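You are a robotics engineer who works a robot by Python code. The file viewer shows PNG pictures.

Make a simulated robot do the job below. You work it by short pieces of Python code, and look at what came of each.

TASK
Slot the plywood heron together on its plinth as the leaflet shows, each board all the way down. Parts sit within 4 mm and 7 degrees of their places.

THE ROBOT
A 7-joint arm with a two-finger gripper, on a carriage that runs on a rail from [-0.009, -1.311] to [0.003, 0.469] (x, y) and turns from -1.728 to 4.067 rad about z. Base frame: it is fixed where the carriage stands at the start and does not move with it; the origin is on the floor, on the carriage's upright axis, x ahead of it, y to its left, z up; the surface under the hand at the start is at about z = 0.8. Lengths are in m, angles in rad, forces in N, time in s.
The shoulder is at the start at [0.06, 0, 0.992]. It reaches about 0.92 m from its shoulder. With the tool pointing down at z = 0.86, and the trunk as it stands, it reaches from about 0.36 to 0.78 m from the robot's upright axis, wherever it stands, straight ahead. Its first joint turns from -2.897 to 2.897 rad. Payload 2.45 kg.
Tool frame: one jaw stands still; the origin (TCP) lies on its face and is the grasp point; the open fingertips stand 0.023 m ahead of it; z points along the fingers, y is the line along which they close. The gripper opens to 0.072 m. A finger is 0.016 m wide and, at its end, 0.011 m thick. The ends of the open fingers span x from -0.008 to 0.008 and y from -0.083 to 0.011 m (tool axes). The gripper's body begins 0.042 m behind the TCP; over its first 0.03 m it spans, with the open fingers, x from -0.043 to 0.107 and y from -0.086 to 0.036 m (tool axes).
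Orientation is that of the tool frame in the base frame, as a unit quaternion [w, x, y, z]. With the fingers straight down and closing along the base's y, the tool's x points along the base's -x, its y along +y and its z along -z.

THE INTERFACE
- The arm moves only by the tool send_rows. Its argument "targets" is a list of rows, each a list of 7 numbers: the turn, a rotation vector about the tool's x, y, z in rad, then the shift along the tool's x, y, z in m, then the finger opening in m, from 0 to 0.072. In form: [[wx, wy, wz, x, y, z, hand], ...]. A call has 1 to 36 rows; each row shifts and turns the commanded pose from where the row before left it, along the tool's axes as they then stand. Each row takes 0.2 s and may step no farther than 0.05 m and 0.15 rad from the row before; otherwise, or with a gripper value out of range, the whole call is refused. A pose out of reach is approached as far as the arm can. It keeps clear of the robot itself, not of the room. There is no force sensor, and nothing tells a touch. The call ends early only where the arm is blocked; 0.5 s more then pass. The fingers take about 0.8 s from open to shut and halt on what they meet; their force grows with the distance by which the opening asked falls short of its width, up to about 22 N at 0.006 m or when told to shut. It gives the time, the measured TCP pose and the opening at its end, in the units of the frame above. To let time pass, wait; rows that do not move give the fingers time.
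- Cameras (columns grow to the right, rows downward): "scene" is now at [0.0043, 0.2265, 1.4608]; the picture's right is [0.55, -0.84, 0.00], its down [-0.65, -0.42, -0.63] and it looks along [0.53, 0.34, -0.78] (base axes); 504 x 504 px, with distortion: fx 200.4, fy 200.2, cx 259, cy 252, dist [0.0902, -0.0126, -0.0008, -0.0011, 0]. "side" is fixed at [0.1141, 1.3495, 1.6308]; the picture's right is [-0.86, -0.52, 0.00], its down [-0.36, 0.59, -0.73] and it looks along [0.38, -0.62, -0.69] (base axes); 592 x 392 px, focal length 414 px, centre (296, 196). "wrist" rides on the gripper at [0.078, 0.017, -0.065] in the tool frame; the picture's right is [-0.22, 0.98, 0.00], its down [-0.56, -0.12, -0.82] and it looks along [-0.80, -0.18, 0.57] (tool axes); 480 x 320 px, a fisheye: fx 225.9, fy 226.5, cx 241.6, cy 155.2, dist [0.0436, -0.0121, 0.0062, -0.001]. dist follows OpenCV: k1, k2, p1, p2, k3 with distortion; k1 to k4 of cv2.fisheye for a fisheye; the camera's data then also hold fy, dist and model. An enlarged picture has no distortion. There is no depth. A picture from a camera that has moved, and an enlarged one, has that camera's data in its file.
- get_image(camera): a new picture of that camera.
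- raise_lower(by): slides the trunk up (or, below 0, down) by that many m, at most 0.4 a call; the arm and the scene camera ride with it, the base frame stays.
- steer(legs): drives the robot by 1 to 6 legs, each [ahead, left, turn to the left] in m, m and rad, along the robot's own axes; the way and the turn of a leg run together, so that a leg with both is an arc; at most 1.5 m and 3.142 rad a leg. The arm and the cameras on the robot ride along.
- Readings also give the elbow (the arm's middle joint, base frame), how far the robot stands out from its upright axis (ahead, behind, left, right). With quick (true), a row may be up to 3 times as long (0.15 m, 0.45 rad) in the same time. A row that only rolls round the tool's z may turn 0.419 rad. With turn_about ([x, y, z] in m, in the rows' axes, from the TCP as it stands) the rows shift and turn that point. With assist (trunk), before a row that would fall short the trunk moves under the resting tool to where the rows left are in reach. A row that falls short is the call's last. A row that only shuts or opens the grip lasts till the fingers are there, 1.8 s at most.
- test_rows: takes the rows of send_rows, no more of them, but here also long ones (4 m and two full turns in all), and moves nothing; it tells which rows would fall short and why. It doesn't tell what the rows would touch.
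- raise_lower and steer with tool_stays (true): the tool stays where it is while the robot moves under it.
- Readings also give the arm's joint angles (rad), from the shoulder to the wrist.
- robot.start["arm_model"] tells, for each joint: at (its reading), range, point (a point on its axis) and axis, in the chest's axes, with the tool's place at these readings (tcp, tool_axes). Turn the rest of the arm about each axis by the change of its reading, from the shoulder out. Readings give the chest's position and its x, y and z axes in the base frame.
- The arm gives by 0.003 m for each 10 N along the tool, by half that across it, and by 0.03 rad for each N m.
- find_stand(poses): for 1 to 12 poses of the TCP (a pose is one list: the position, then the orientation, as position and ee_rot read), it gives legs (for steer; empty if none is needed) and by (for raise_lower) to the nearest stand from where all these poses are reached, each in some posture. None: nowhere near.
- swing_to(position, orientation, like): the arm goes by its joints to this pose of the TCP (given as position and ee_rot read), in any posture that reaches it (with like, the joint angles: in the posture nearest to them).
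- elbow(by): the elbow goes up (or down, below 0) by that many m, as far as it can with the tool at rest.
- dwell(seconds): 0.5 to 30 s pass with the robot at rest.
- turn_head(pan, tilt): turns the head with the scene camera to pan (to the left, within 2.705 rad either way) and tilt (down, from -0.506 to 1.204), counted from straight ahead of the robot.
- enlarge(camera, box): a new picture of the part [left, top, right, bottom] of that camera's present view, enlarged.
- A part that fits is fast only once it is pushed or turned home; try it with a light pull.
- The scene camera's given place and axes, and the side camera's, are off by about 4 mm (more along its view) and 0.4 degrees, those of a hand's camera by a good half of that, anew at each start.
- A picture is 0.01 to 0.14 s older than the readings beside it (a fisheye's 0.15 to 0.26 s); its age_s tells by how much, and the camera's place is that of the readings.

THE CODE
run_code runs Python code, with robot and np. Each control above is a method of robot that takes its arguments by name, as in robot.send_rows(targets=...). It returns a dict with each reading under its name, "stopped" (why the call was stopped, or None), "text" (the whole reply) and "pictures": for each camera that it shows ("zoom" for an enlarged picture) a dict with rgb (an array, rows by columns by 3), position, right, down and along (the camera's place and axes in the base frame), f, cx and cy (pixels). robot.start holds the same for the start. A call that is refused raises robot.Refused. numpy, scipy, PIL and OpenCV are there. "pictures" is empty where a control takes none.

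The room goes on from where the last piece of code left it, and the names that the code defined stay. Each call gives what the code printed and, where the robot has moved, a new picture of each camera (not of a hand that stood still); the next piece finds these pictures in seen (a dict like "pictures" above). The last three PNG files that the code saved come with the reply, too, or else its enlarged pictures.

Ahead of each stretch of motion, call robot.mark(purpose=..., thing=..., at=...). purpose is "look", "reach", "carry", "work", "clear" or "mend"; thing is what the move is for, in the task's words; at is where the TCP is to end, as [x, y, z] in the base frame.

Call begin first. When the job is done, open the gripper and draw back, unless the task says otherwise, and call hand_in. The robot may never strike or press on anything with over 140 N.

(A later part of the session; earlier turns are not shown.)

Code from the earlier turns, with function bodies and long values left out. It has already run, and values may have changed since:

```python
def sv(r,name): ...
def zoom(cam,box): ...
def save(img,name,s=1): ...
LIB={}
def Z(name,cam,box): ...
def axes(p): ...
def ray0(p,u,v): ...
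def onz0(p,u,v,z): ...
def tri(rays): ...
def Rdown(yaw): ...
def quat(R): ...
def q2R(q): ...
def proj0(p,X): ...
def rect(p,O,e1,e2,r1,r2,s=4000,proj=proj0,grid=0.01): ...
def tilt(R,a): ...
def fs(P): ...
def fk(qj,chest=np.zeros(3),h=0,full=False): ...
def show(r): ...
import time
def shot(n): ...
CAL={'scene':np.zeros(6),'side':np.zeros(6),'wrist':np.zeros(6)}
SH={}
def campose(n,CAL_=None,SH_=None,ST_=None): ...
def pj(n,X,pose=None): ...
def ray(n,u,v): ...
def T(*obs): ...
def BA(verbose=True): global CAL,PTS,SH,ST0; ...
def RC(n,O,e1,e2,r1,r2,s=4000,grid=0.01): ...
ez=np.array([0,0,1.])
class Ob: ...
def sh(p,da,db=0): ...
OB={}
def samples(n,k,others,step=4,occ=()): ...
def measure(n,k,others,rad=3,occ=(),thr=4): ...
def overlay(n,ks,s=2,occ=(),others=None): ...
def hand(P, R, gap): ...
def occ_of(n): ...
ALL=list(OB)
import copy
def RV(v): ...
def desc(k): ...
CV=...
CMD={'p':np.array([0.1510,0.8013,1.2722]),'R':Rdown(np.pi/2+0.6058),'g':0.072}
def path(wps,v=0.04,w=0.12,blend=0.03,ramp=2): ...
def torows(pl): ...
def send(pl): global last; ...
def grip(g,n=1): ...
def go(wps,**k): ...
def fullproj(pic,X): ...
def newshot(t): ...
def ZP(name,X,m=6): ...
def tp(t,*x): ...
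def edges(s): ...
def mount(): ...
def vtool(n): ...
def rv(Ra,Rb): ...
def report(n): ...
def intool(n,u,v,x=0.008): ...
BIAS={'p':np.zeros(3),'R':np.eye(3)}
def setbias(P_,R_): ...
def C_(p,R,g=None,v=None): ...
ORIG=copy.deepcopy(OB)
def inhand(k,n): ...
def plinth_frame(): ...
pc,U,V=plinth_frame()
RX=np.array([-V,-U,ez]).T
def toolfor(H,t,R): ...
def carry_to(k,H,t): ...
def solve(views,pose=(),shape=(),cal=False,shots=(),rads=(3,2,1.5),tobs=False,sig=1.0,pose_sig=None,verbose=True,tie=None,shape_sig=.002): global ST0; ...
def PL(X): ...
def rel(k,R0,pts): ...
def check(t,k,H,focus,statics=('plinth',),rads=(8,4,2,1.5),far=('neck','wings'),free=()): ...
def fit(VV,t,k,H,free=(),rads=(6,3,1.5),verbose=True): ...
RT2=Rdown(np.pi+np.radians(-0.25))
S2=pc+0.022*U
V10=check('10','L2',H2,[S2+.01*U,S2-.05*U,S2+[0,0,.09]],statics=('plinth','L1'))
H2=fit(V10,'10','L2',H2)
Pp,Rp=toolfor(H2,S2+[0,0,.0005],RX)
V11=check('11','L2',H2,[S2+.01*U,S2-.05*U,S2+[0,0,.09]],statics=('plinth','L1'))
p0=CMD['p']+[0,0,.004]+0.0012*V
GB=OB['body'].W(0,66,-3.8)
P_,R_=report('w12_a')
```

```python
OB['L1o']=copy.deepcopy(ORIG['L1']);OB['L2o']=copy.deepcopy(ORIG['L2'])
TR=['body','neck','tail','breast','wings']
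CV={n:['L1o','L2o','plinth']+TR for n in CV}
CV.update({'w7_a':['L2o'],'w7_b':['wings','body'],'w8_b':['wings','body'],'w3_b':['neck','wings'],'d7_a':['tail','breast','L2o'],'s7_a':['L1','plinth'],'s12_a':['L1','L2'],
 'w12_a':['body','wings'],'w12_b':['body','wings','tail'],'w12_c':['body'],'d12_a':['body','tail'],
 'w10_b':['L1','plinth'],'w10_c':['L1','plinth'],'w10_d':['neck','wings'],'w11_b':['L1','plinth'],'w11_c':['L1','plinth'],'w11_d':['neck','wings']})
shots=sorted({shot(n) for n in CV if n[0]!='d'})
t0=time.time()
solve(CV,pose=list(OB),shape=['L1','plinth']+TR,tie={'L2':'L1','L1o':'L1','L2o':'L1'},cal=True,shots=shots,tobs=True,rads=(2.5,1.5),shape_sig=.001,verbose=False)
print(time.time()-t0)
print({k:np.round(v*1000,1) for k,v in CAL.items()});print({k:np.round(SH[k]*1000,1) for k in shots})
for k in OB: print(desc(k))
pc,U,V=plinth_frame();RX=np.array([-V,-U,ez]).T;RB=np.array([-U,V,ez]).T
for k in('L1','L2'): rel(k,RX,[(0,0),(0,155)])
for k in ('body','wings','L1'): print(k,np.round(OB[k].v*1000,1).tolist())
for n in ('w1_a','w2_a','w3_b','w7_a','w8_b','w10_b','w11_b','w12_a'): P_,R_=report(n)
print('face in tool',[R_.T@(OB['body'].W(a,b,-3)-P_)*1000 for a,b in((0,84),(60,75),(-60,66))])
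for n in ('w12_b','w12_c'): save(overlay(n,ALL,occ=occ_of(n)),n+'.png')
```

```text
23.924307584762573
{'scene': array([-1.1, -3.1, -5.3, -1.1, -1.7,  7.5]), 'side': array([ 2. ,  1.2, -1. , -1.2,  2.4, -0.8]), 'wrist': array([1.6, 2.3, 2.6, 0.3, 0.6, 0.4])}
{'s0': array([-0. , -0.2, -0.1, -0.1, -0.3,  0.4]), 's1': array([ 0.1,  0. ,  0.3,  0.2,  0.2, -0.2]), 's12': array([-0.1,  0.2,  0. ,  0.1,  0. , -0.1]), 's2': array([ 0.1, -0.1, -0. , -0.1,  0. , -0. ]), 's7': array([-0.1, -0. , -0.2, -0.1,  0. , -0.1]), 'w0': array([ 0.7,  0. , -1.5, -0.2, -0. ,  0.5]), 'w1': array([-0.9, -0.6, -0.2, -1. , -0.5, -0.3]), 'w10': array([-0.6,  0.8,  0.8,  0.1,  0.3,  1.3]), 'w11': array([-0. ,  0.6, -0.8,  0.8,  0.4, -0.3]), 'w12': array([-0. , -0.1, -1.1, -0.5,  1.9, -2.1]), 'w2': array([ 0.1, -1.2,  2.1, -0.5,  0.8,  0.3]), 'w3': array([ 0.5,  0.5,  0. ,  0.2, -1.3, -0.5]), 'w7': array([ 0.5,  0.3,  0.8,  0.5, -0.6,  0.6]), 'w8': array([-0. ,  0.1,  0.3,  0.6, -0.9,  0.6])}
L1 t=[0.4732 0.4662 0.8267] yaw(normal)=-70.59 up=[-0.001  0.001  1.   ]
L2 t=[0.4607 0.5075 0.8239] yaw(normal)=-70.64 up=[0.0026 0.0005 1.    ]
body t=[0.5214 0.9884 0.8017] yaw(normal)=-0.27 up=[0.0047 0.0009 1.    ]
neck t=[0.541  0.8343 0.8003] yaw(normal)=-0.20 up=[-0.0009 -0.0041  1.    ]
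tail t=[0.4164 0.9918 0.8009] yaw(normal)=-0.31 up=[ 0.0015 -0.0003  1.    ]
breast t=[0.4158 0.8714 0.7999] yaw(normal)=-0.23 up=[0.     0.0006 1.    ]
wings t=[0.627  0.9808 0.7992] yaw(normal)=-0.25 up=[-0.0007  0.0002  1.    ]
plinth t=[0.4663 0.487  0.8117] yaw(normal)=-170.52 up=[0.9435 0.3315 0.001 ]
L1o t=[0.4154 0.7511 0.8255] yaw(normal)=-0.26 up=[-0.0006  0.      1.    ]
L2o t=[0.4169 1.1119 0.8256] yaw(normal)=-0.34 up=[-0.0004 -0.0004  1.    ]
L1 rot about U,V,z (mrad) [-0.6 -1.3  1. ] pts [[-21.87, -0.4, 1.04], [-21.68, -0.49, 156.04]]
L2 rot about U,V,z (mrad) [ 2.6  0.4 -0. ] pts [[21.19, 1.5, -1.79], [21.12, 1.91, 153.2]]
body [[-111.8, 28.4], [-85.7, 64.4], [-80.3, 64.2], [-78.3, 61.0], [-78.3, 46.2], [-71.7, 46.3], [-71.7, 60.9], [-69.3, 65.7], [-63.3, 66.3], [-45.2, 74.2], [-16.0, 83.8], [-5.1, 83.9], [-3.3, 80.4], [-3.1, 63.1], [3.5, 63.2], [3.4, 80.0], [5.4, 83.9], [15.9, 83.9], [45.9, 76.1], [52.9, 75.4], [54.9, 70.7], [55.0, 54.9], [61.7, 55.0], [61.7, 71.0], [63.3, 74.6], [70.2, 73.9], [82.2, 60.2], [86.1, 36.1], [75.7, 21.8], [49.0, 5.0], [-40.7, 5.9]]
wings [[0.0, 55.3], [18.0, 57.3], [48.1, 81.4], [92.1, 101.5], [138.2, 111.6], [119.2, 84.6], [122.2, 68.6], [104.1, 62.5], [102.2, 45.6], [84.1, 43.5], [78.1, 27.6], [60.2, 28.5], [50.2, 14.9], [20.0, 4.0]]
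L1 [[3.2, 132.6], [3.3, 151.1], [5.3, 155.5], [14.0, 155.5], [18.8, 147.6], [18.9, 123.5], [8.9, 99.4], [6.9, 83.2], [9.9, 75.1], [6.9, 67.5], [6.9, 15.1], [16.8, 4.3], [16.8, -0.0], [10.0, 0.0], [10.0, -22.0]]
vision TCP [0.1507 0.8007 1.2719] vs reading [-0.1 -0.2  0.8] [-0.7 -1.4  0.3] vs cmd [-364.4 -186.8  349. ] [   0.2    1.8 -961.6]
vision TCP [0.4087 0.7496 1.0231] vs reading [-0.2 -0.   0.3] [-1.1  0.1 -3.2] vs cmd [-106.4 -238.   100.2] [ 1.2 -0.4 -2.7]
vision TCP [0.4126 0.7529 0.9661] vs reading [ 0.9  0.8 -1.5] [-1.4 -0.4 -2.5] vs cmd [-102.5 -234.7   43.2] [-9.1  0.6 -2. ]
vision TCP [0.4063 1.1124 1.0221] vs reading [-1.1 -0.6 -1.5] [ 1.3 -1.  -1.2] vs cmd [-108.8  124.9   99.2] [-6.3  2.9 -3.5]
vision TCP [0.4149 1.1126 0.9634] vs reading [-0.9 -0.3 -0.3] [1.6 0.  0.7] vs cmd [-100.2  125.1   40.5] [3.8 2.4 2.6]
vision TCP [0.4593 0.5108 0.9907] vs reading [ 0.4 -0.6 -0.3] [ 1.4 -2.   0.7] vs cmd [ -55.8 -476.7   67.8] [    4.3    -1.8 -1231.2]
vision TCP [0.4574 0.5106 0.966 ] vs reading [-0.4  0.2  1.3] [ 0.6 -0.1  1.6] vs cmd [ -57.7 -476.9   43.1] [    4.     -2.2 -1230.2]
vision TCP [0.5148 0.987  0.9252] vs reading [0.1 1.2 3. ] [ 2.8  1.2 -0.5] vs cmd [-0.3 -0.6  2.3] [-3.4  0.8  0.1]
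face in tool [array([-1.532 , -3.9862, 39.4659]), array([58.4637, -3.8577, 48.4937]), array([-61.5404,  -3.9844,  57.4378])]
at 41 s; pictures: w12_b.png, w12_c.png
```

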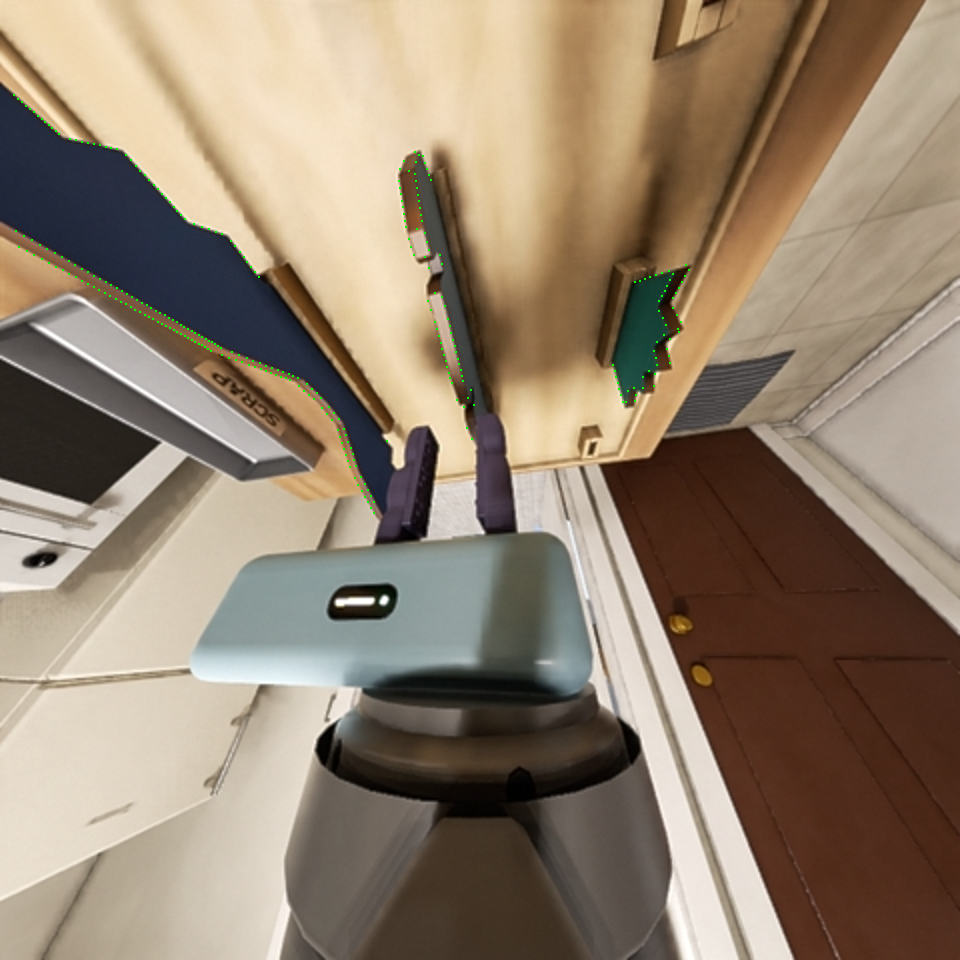

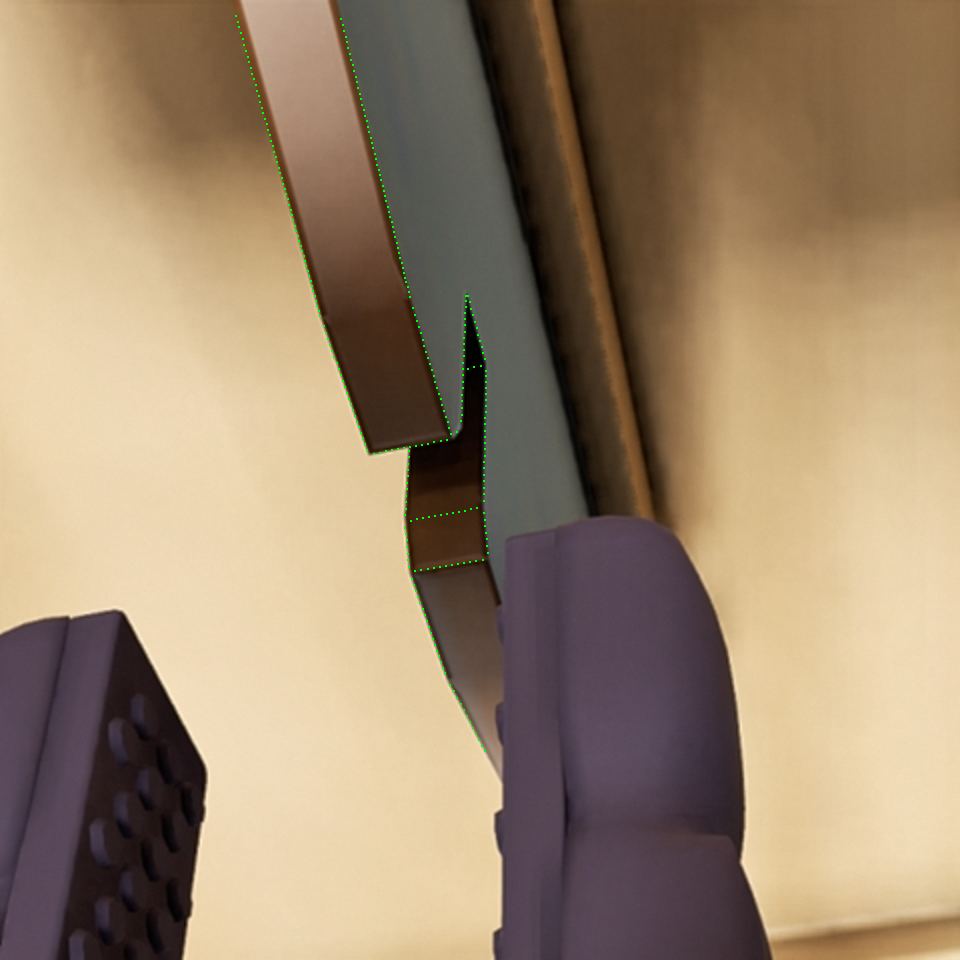

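```python
del OB['L1o'],OB['L2o']
OB['L2'].t=OB['L1'].t+0.044*U;OB['L2'].R=OB['L1'].R.copy()
ORIG2=copy.deepcopy(OB)
setbias(P_,R_)
GB=OB['body'].W(0,66,-3.2)
r=go([C_(GB+[-.0015,0,.025],RT2,0.018),C_(GB,RT2,0.018)],v=0.02)
r=grip(0.0)
newshot('13')
ZP('w13_a',np.array([OB['body'].W(60,80),OB['body'].W(-20,50),OB['body'].W(60,30)]));ZP('w13_b',np.array([OB['wings'].W(0,55),OB['wings'].W(-120,100),OB['wings'].W(-50,30)]));ZP('w13_c',OB['tail'].verts())
ZP('d13_a',OB['body'].verts());ZP('s13_a',np.r_[OB['body'].verts(),OB['tail'].verts(),OB['breast'].verts()])
V13={'w13_a':['body'],'w13_b':['wings','body'],'w13_c':['tail'],'d13_a':['body'],'s13_a':['body','tail','breast']}
solve({a:b for a,b in V13.items() if a[0]=='w'},shots=['w13'],rads=(12,8,4),verbose=False)
solve(V13,shots=['w13','s13'],pose=['body'],rads=(5,3,1.5))
report('w13_a');HB=inhand('body','w13_a');print(desc('body'))
for n in ('w13_a','s13_a'): save(overlay(n,ALL,occ=occ_of(n)),n+'.png')
```

```text
5 rows
stopped None t 42.0 pos [0.5185, 0.9895, 0.8662] err mm [-0.3  0.5  0.8] rot mrad [-7.7 -0.6  1.6] gap 0.0184 q [-0.22, 1.194, -0.037, 1.002, -0.26, 1.11, -1.08] chest z 1.0917
stopped None t 42.5 pos [0.5185, 0.9896, 0.866] err mm [-0.3  0.6  0.6] rot mrad [-7.7 -0.6  1.6] gap 0.0061 q [-0.22, 1.194, -0.037, 1.002, -0.26, 1.11, -1.08] chest z 1.0917
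w13_a/body:302,0.19 w13_b/wings:237,0.15 w13_c/tail:226,0.36 d13_a/body:141,0.14 s13_a/body:70,0.19 s13_a/tail:93,0.18 s13_a/breast:77,0.17
('s', 'w13') [ 0.11 -0.84  0.82 -0.49 -1.88  0.8 ] sd [0.91 0.67 0.39 0.14 0.09 0.04]
('s', 's13') [-0.19  0.14 -0.22  0.14  0.12 -0.17] sd [0.4  0.36 0.56 0.33 0.34 0.37]
('p', 'body') [ 2.44 -0.93  5.72  0.01  0.39 -0.17] sd [1.81 1.48 0.94 0.12 0.12 0.13]
vision TCP [0.5188 0.9894 0.8645] vs reading [ 0.3 -0.2 -1.5] [ 2.7  3.  -0.7] vs cmd [-0.   0.4 -0.9] [-5.   2.5  0.9]
body in hand [ 0.96 -3.13 63.04] 
 [[ 1.     -0.0045 -0.0003]
 [-0.0045 -1.     -0.0006]
 [-0.0003  0.0006 -1.    ]]
body t=[0.5218 0.9883 0.8015] yaw(normal)=0.06 up=[0.0022 0.0019 1.    ]
at 43 s; pictures: scene, wrist, side, w13_a.png, s13_a.png
```

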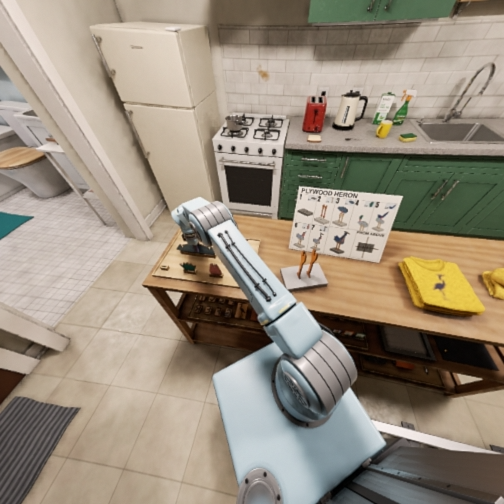

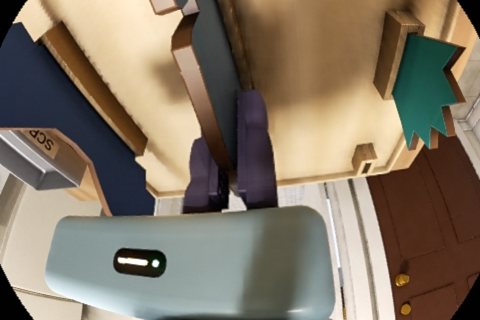

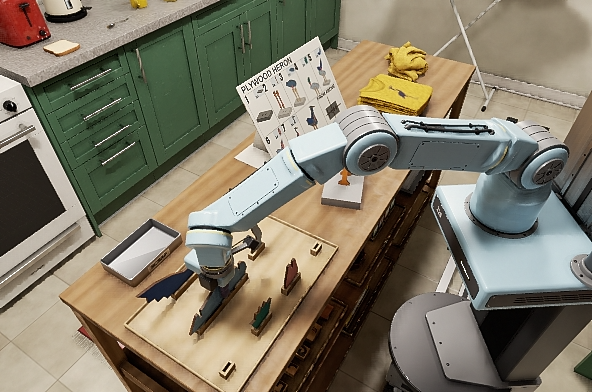

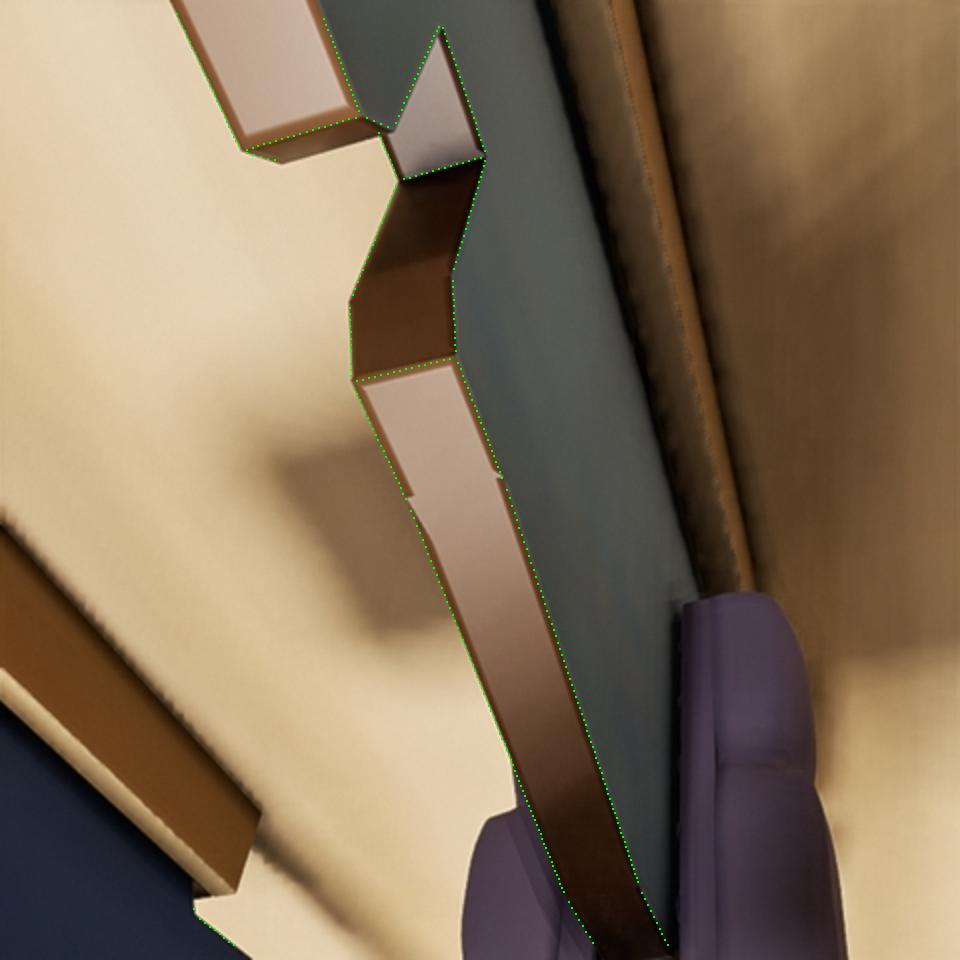

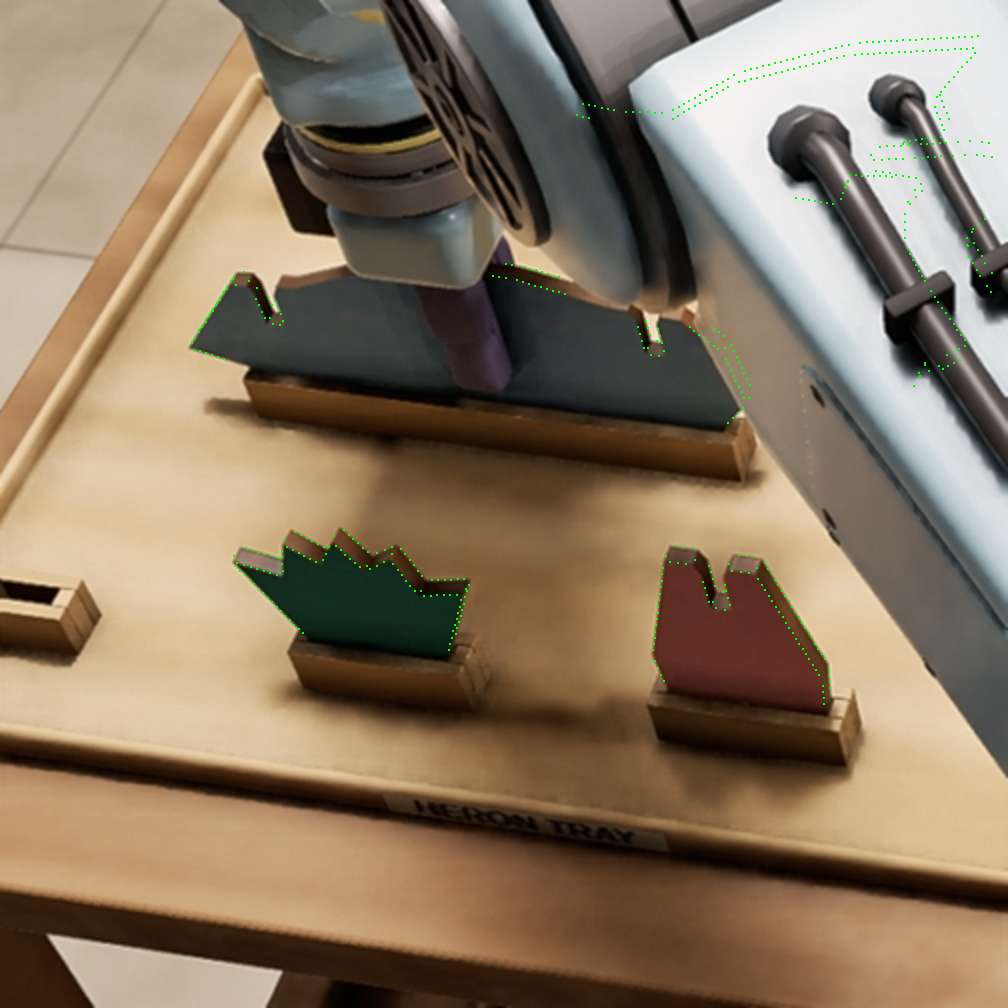

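```python
robot.mark(purpose='carry',thing='body',at=[0.463,0.486,1.0])
r=go([(CMD['p']+[-.0003,0,.028],None,None,.009),(CMD['p']+[-.0003,0,.06],None,None,.018)],ramp=1,blend=0)
newshot('14');carry_to('body',HB,'14');OB['body'].zmin=OB['body'].t[2]+.025
ZP('w14_a',np.array([OB['body'].W(60,80),OB['body'].W(-20,50),OB['body'].W(60,30),OB['body'].W(20,0)]));ZP('w14_b',np.array([OB['wings'].W(0,55),OB['wings'].W(-120,100),OB['wings'].W(-50,30)]));ZP('w14_c',OB['tail'].verts())
ZP('d14_a',OB['body'].verts());ZP('s14_a',np.r_[OB['body'].verts(),OB['tail'].verts()])
V14={'w14_a':['body'],'w14_b':['wings'],'w14_c':['tail'],'d14_a':['body'],'s14_a':['body','tail']}
HB=fit(V14,'14','body',HB)
o=OB['body']
save(overlay('s14_a',ALL,occ=occ_of('s14_a')),'a.png')
save(np.vstack([RC(n,o.W(0,0,-3),o.R[:,0],o.R[:,2],(-.12,.1),(-.005,.09),5500) for n in('s14_a','d14_a')]),'b.png');save(overlay('w14_a',ALL,occ=occ_of('w14_a')),'c.png')
```

```text
6 rows
stopped None t 44.1 pos [0.5174, 0.9889, 0.9252] err mm [-1.1 -0.1 -0.2] rot mrad [-7.7 -0.6  1.6] gap 0.0061 q [-0.222, 1.1, -0.042, 1.019, -0.291, 1.204, -1.11] chest z 1.0917
w14_a/body:310,0.41 w14_b/wings:351,0.18 w14_c/tail:297,0.34 d14_a/body:132,0.52 s14_a/body:76,0.89 s14_a/tail:93,0.18
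('s', 'w14') [ 0.55  0.73  2.08 -0.97 -3.72  0.5 ] sd [0.74 0.7  0.46 0.17 0.11 0.04]
('p', 'body') [13.2  23.34  5.7  -1.49  1.18  0.39] sd [2.75 1.82 1.17 0.16 0.17 0.15]
vision TCP [0.5183 0.9879 0.9208] vs reading [ 0.9 -1.  -4.4] [ 2.   3.1 -0.4] vs cmd [-0.2 -1.1 -4.7] [-5.7  2.5  1.2]
body in hand [-0.87 -3.97 62.32] 
 [[ 0.9997 -0.0075  0.0223]
 [-0.0078 -0.9999  0.0128]
 [ 0.0222 -0.013  -0.9997]]
at 44 s; pictures: scene, wrist, side, a.png, b.png, c.png
```

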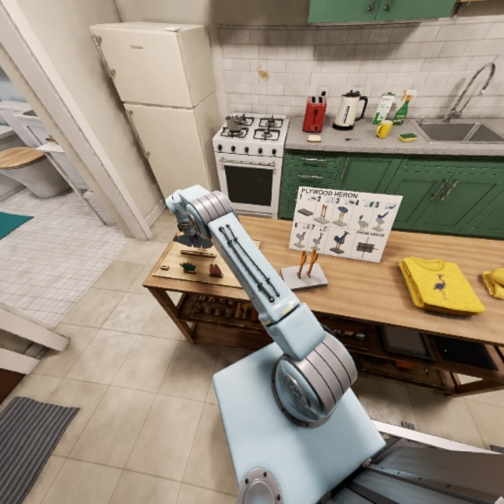

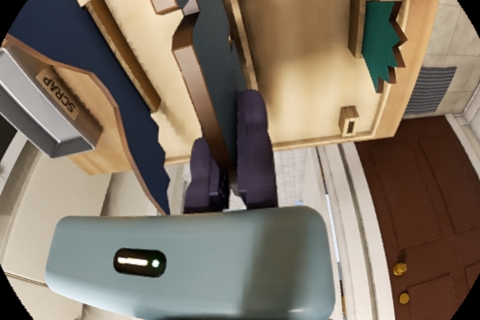

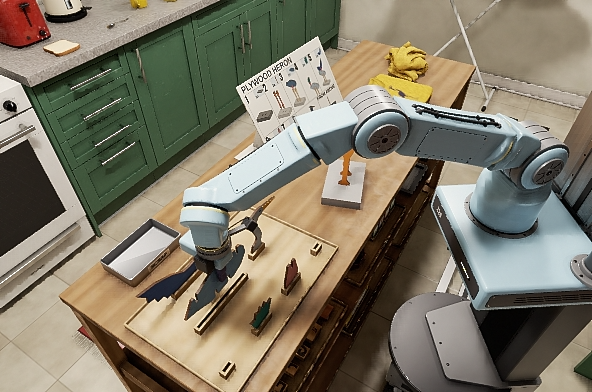

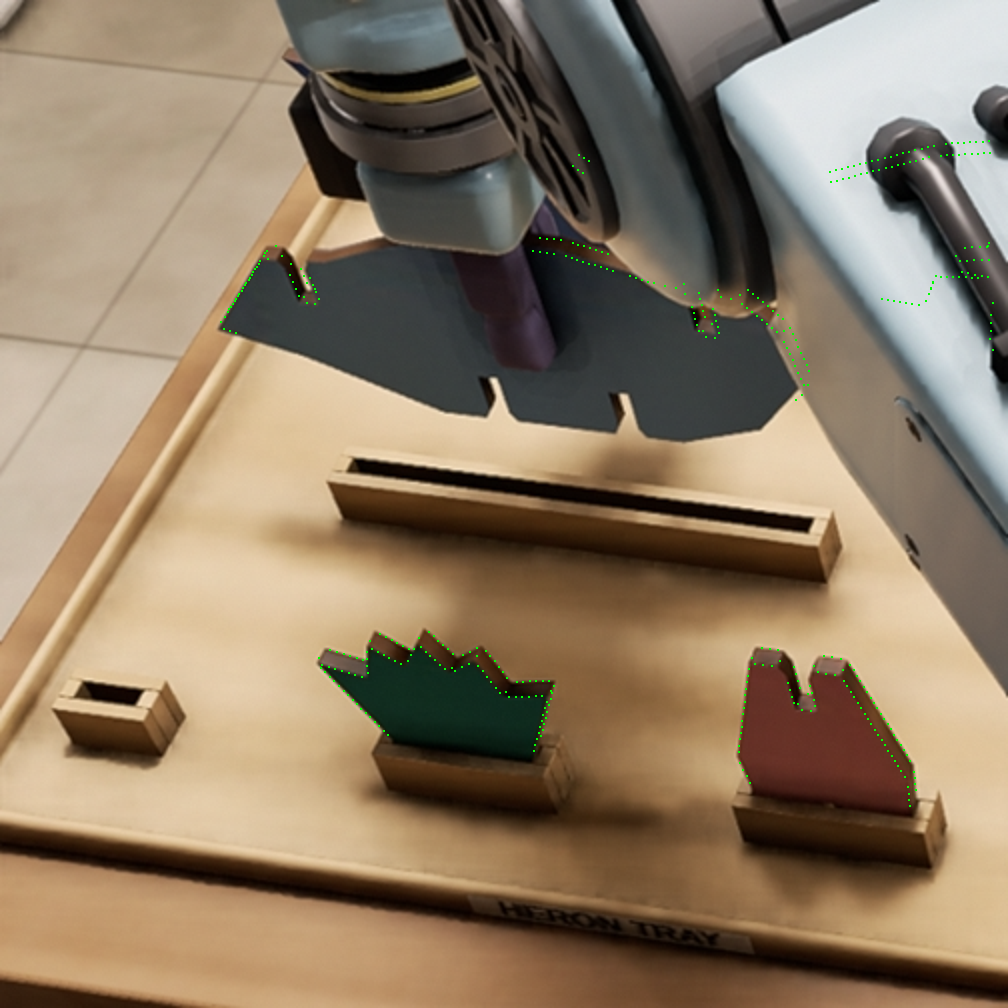

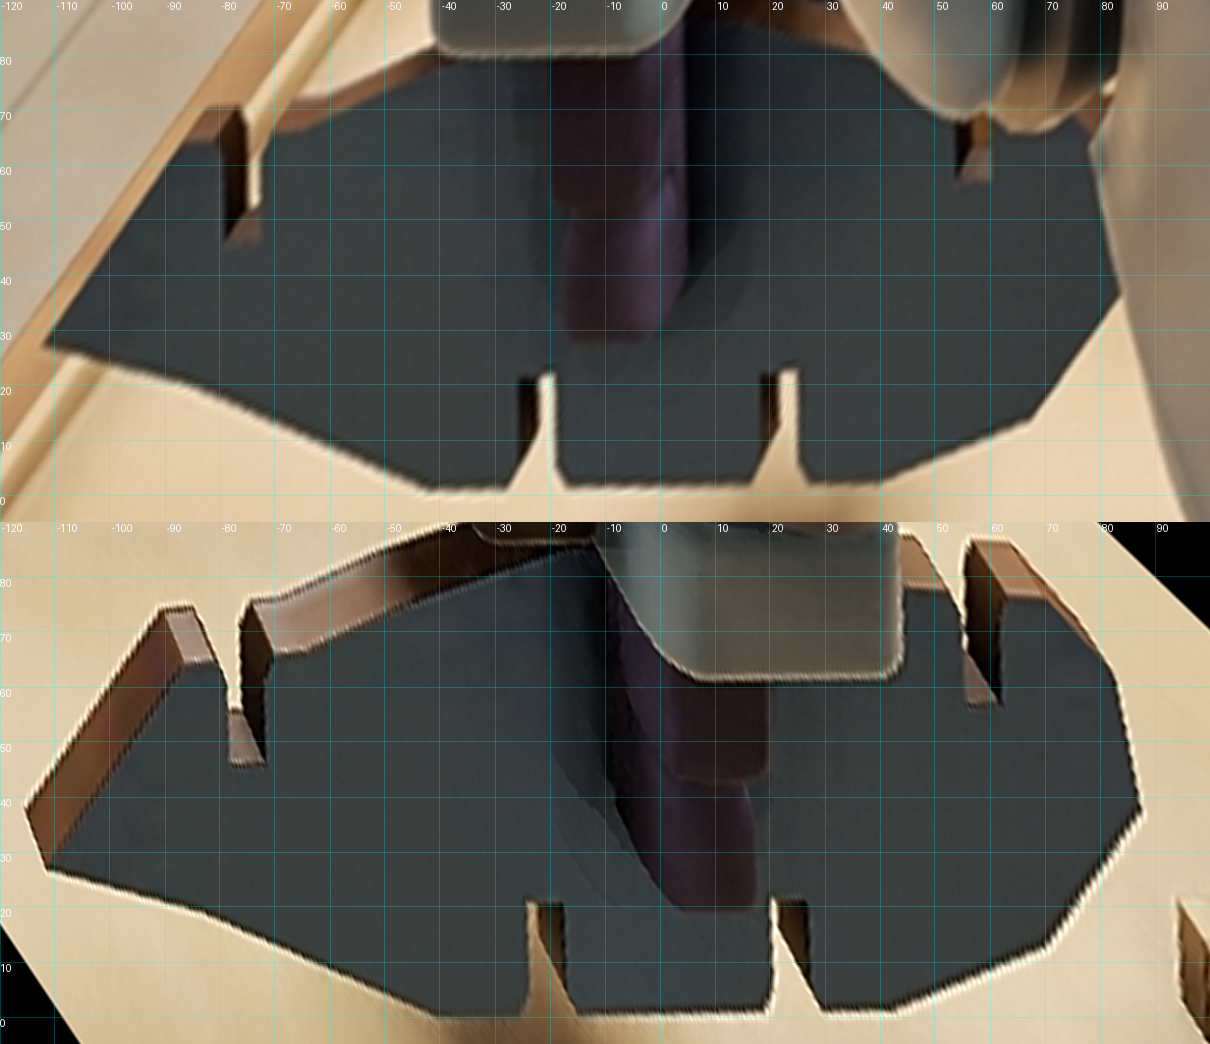

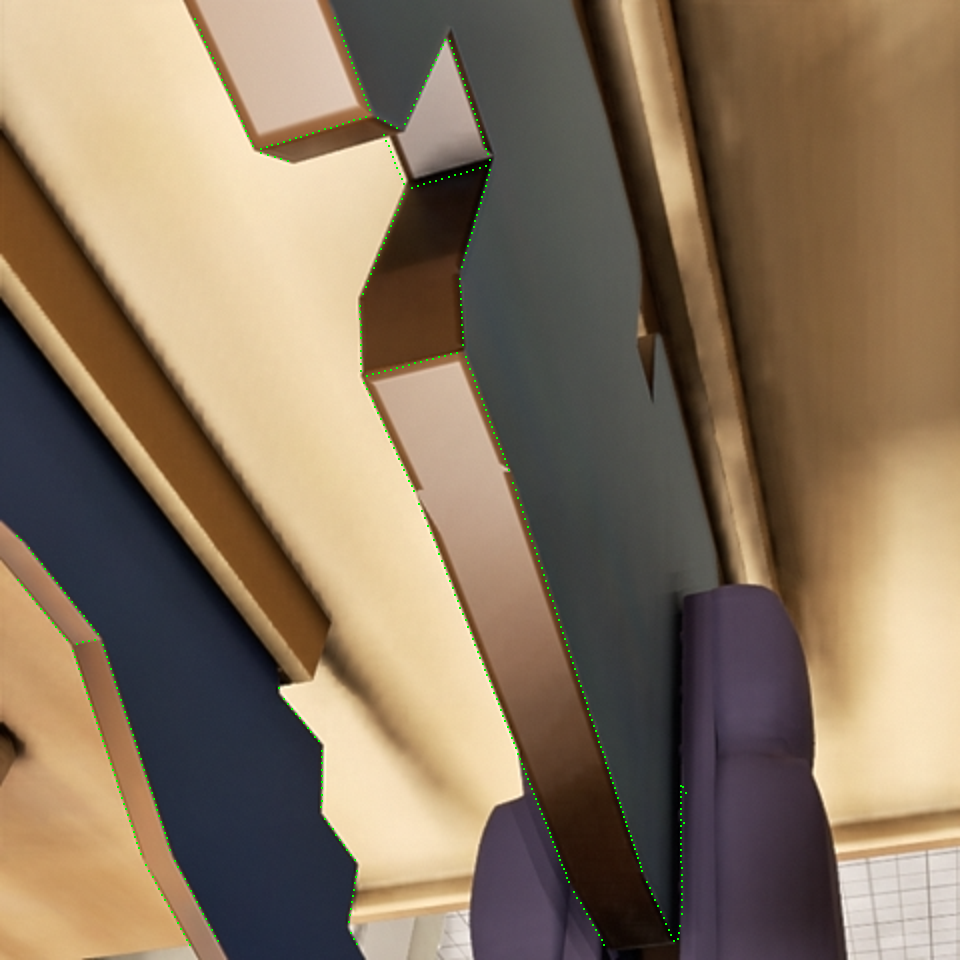

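```python
print([(n,LIB[n]['age_s']) for n in V14])
o=OB['body'];v=o.v*1000
o.v=np.r_[v[:28],[(69,13),(41,1.8),(27.3,1.8),(25.3,6),(25.3,22),(18.7,22),(18.7,6),(16.7,1.8),(-16.7,1.8),(-18.7,6),(-18.7,22),(-25.3,22),(-25.3,6),(-27.3,1.8),(-41,1.8),(-84,20)]]/1000;o.zmin=None
HB0=(np.array([.00096,-.00313,.06304]),np.array([[1,-.0045,-.0003],[-.0045,-1,-.0006],[-.0003,.0006,-1]]));u_,_,v_=np.linalg.svd(HB0[1]);HB0=(HB0[0],u_@v_)
carry_to('body',HB0,'14');SH['s14']=np.zeros(6)
solve({'s14_a':['tail','breast']},shots=['s14'],verbose=False)
solve({'s14_a':['body'],'d14_a':['body']},pose=['body'],rads=(6,4,2))
ss=np.full(o.v.shape,.0002);ss[28:]=.002
solve({'s14_a':['body'],'d14_a':['body']},pose=['body'],shape=['body'],shape_sig={'body':ss},rads=(3,2,1.5))
print(np.round(o.v*1000,1).tolist());print(desc('body'))
save(overlay('s14_a',ALL,occ=occ_of('s14_a')),'a.png');save(overlay('d14_a',ALL,occ=occ_of('s14_a')),'b.png')
keep=(o.t.copy(),o.R.copy())
P_,R_=vtool('w14_a');o.t=P_+R_@HB0[0];o.R=R_@HB0[1]
solve({'w14_a':['body']},pose=['body'],rads=(4,2,1.5));HB=inhand('body','w14_a')
save(overlay('w14_a',ALL,occ=occ_of('w14_a')),'c.png')
```

```text
[('w14_a', 0.178), ('w14_b', 0.178), ('w14_c', 0.178), ('d14_a', 0.082), ('s14_a', 0.07)]
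s14_a/body:168,0.28 d14_a/body:245,0.16
('p', 'body') [-7.3   4.5  -1.1  -0.3  -0.09 -1.93] sd [1.54 1.59 0.95 0.09 0.09 0.13]
s14_a/body:165,0.15 d14_a/body:248,0.09
('p', 'body') [ 3.63 -0.95  0.17  0.01  0.16  0.12] sd [2.85 2.29 1.14 0.14 0.13 0.2 ]
[[-111.8, 28.4], [-85.7, 64.3], [-80.3, 64.2], [-78.3, 61.0], [-78.3, 46.2], [-71.7, 46.3], [-71.7, 60.9], [-69.3, 65.7], [-63.3, 66.3], [-45.2, 74.2], [-16.0, 83.8], [-5.1, 83.9], [-3.3, 80.4], [-3.1, 63.1], [3.5, 63.2], [3.4, 80.0], [5.4, 83.9], [15.9, 83.9], [45.9, 76.1], [52.9, 75.4], [54.9, 70.7], [55.0, 54.9], [61.7, 55.0], [61.7, 71.0], [63.3, 74.6], [70.3, 73.9], [82.2, 60.2], [86.2, 36.1], [68.6, 12.4], [40.7, 1.4], [27.4, 1.3], [25.5, 6.0], [25.5, 21.2], [18.8, 21.7], [18.7, 5.9], [17.0, 1.3], [-16.9, 1.3], [-18.5, 6.0], [-18.6, 21.3], [-25.2, 21.6], [-25.4, 5.9], [-27.1, 1.4], [-41.5, 1.1], [-83.9, 20.3]]
body t=[0.5207 0.988  0.8604] yaw(normal)=0.04 up=[0.0029 0.001  1.    ]
w14_a/body:423,0.19
('p', 'body') [-2.17  0.32 -0.28 -0.1  -0.2  -0.33] sd [0.89 1.92 1.08 0.16 0.06 0.18]
body in hand [ 0.86 -2.93 63.37] 
 [[ 1.     -0.0042  0.    ]
 [-0.0042 -1.     -0.0028]
 [ 0.      0.0028 -1.    ]]
at 44 s; pictures: a.png, b.png, c.png
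```

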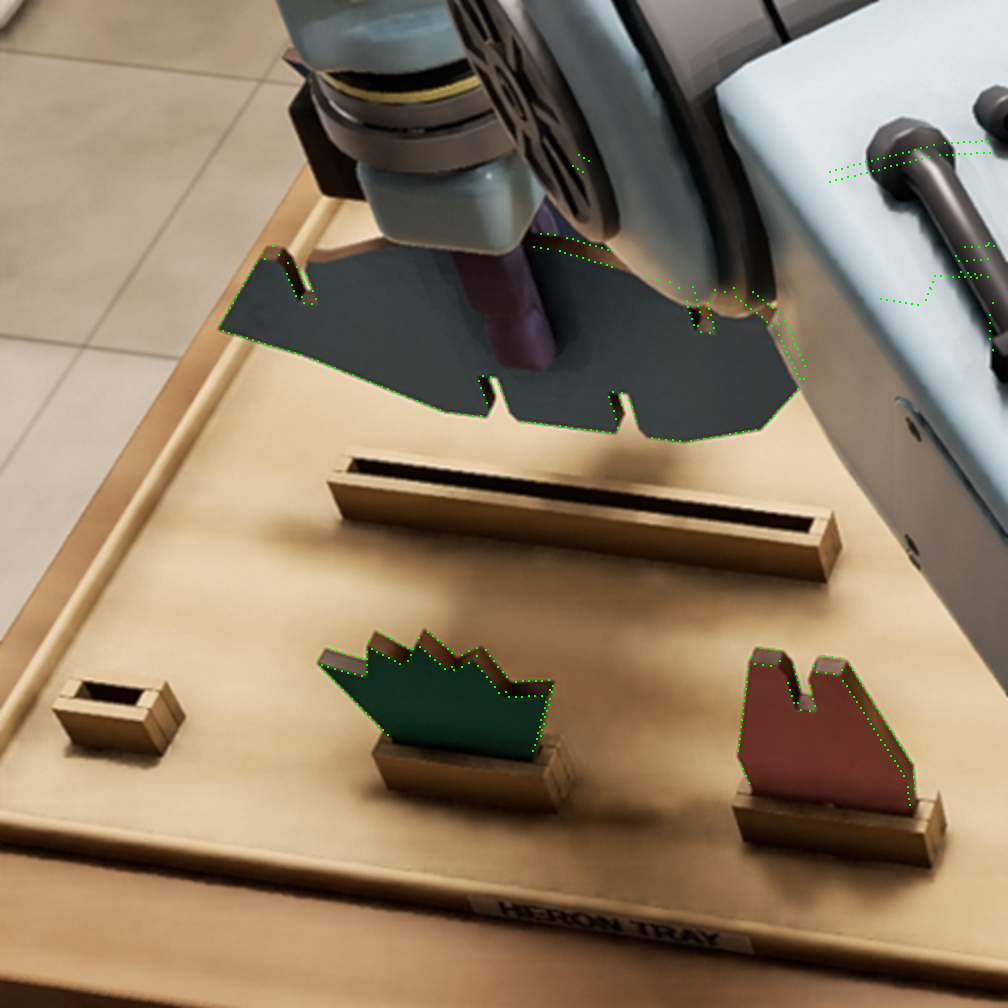

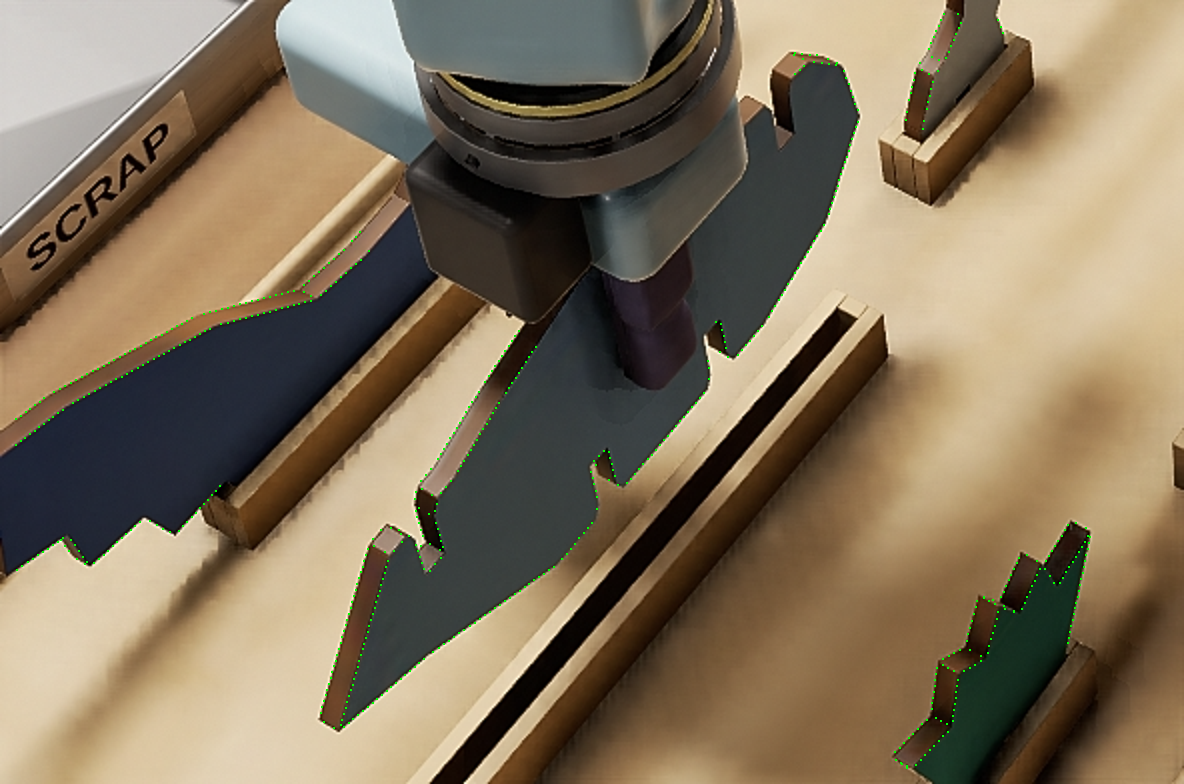

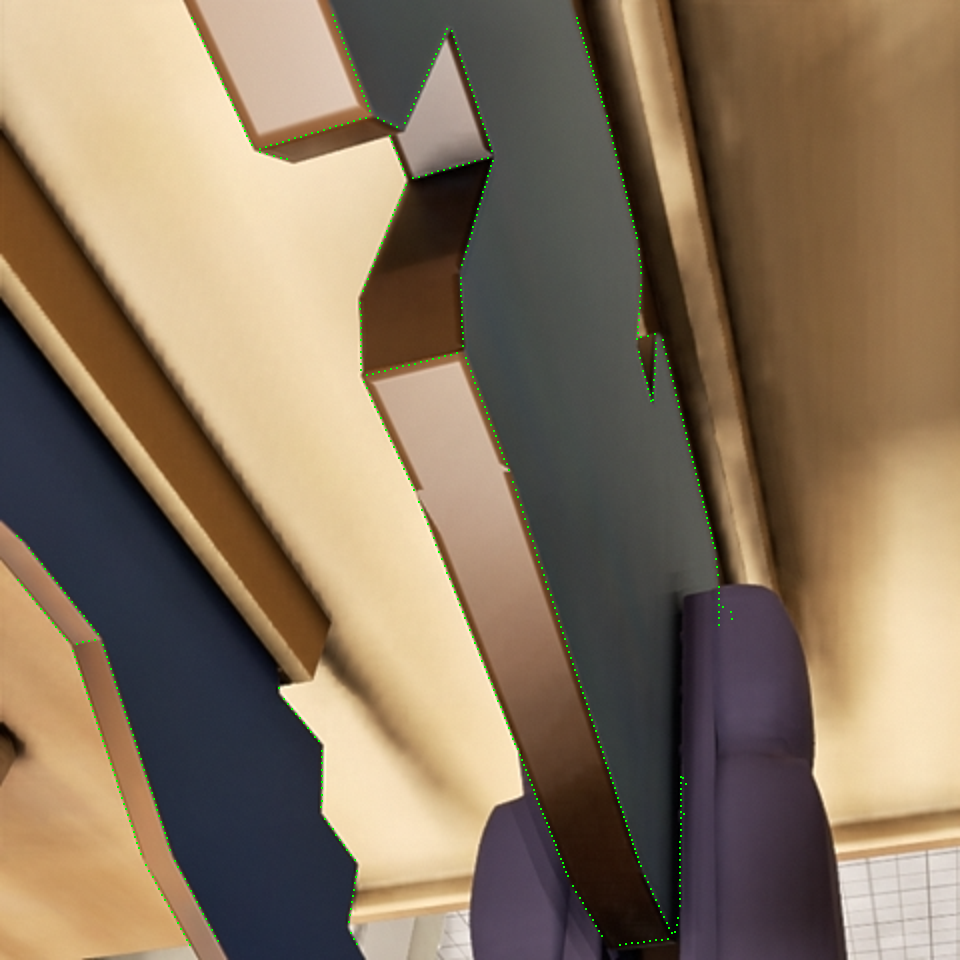

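```python
def go(wps,settle=0,**k):
    pl=path(wps,**k);pl+=[pl[-1]]*settle;t=robot.test_rows(targets=torows(pl))['text']
    if t!='every row is in reach': print('NOT SENT',len(pl),t);return None
    print(len(pl),'rows');return send(pl)
SB=(OB['L1'].W(0,132.6)+OB['L2'].W(0,132.6))/2-[0,0,.0215];print(PL(SB))
Pp,Rp=toolfor(HB,SB,RB)
BIAS['p']=np.array([.0008,.0004,-.0005]);BIAS['R']=RV([-.001,-.002,.001])
robot.mark(purpose='carry',thing='body',at=[float(x) for x in Pp])
r=go([([0.505,0.975,1.045],None),C_([0.485,0.82,1.085],Rp),C_(Pp+[0,0,.084],Rp),C_(Pp+[0,0,.049],Rp,None,0.015)],v=0.045,blend=0.03,settle=1)
fo=[OB['L1'].W(20,155),OB['L1'].W(-20,120),OB['L2'].W(20,155),OB['L2'].W(-20,120),OB['L2'].W(0,190),OB['L1'].W(0,190)]
V15=check('15','body',HB,fo,statics=('plinth','L1','L2'),far=())
ZP('s15_a',np.r_[OB['body'].verts(),fo])
HB=fit(V15,'15','body',HB);rel('body',RB,[(-22,1.3),(22,1.3),(0,84)])
for k in('L1','L2'): rel(k,RX,[(0,0),(0,155)])
for n in ('w15_c','d15_c','s15_a'): save(overlay(n,ALL,occ=occ_of(n)),n+'.png')
```

```text
[  0.29  -0.48 112.14]
20 rows
stopped None t 48.1 pos [0.4637, 0.4875, 1.0515] err mm [2.  1.  0.8] rot mrad [-2.4  3.4 -1.6] gap 0.0061 q [0.586, 0.354, -0.063, 2.1, -0.176, 0.805, -2.178] chest z 1.091
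w15_a/body:313,0.16 w15_a/plinth:97,0.15 w15_a/L1:113,0.36 w15_a/L2:160,0.46 w15_b/body:319,0.17 w15_b/plinth:67,0.14 w15_b/L1:78,0.28 w15_b/L2:67,0.18 w15_c/body:335,0.16 w15_c/plinth:91,0.10 w15_c/L1:105,0.36 w15_c/L2:150,0.40 d15_a/plinth:242,0.11 d15_a/L1:50,0.30 d15_a/L2:129,0.68 d15_b/body:194,0.29 d15_b/L1:70,0.28 d15_b/L2:90,0.45 d15_c/body:218,0.38 d15_c/plinth:58,0.09 d15_c/L1:89,0.25 d15_c/L2:131,0.65
('s', 'w15') [-0.14  0.66  0.03 -0.53  0.57 -1.83] sd [0.44 0.42 0.49 0.06 0.11 0.12]
('p', 'body') [-0.44 -0.3  -2.33  0.03  0.14 -0.23] sd [0.41 0.9  0.43 0.09 0.03 0.1 ]
vision TCP [0.4634 0.4857 1.0525] vs reading [-0.3 -1.8  1. ] [0.9 2.  1. ] vs cmd [ 1.7 -0.8  1.8] [-1.4  5.4 -0.6]
body in hand [ 0.96 -3.01 63.43] 
 [[ 1.     -0.003  -0.0002]
 [-0.003  -1.     -0.0024]
 [-0.0002  0.0024 -1.    ]]
body rot about U,V,z (mrad) [ 6.7  1.8 -2.8] pts [[20.95, -0.36, 164.73], [-23.05, -0.49, 164.65], [-1.2, 0.13, 247.39]]
L1 rot about U,V,z (mrad) [-0.6 -1.3  1. ] pts [[-21.87, -0.4, 1.04], [-21.68, -0.49, 156.04]]
L2 rot about U,V,z (mrad) [-0.6 -1.3  1. ] pts [[22.13, -0.4, 1.04], [22.32, -0.49, 156.04]]
at 48 s; pictures: scene, wrist, side, w15_c.png, d15_c.png, s15_a.png
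```

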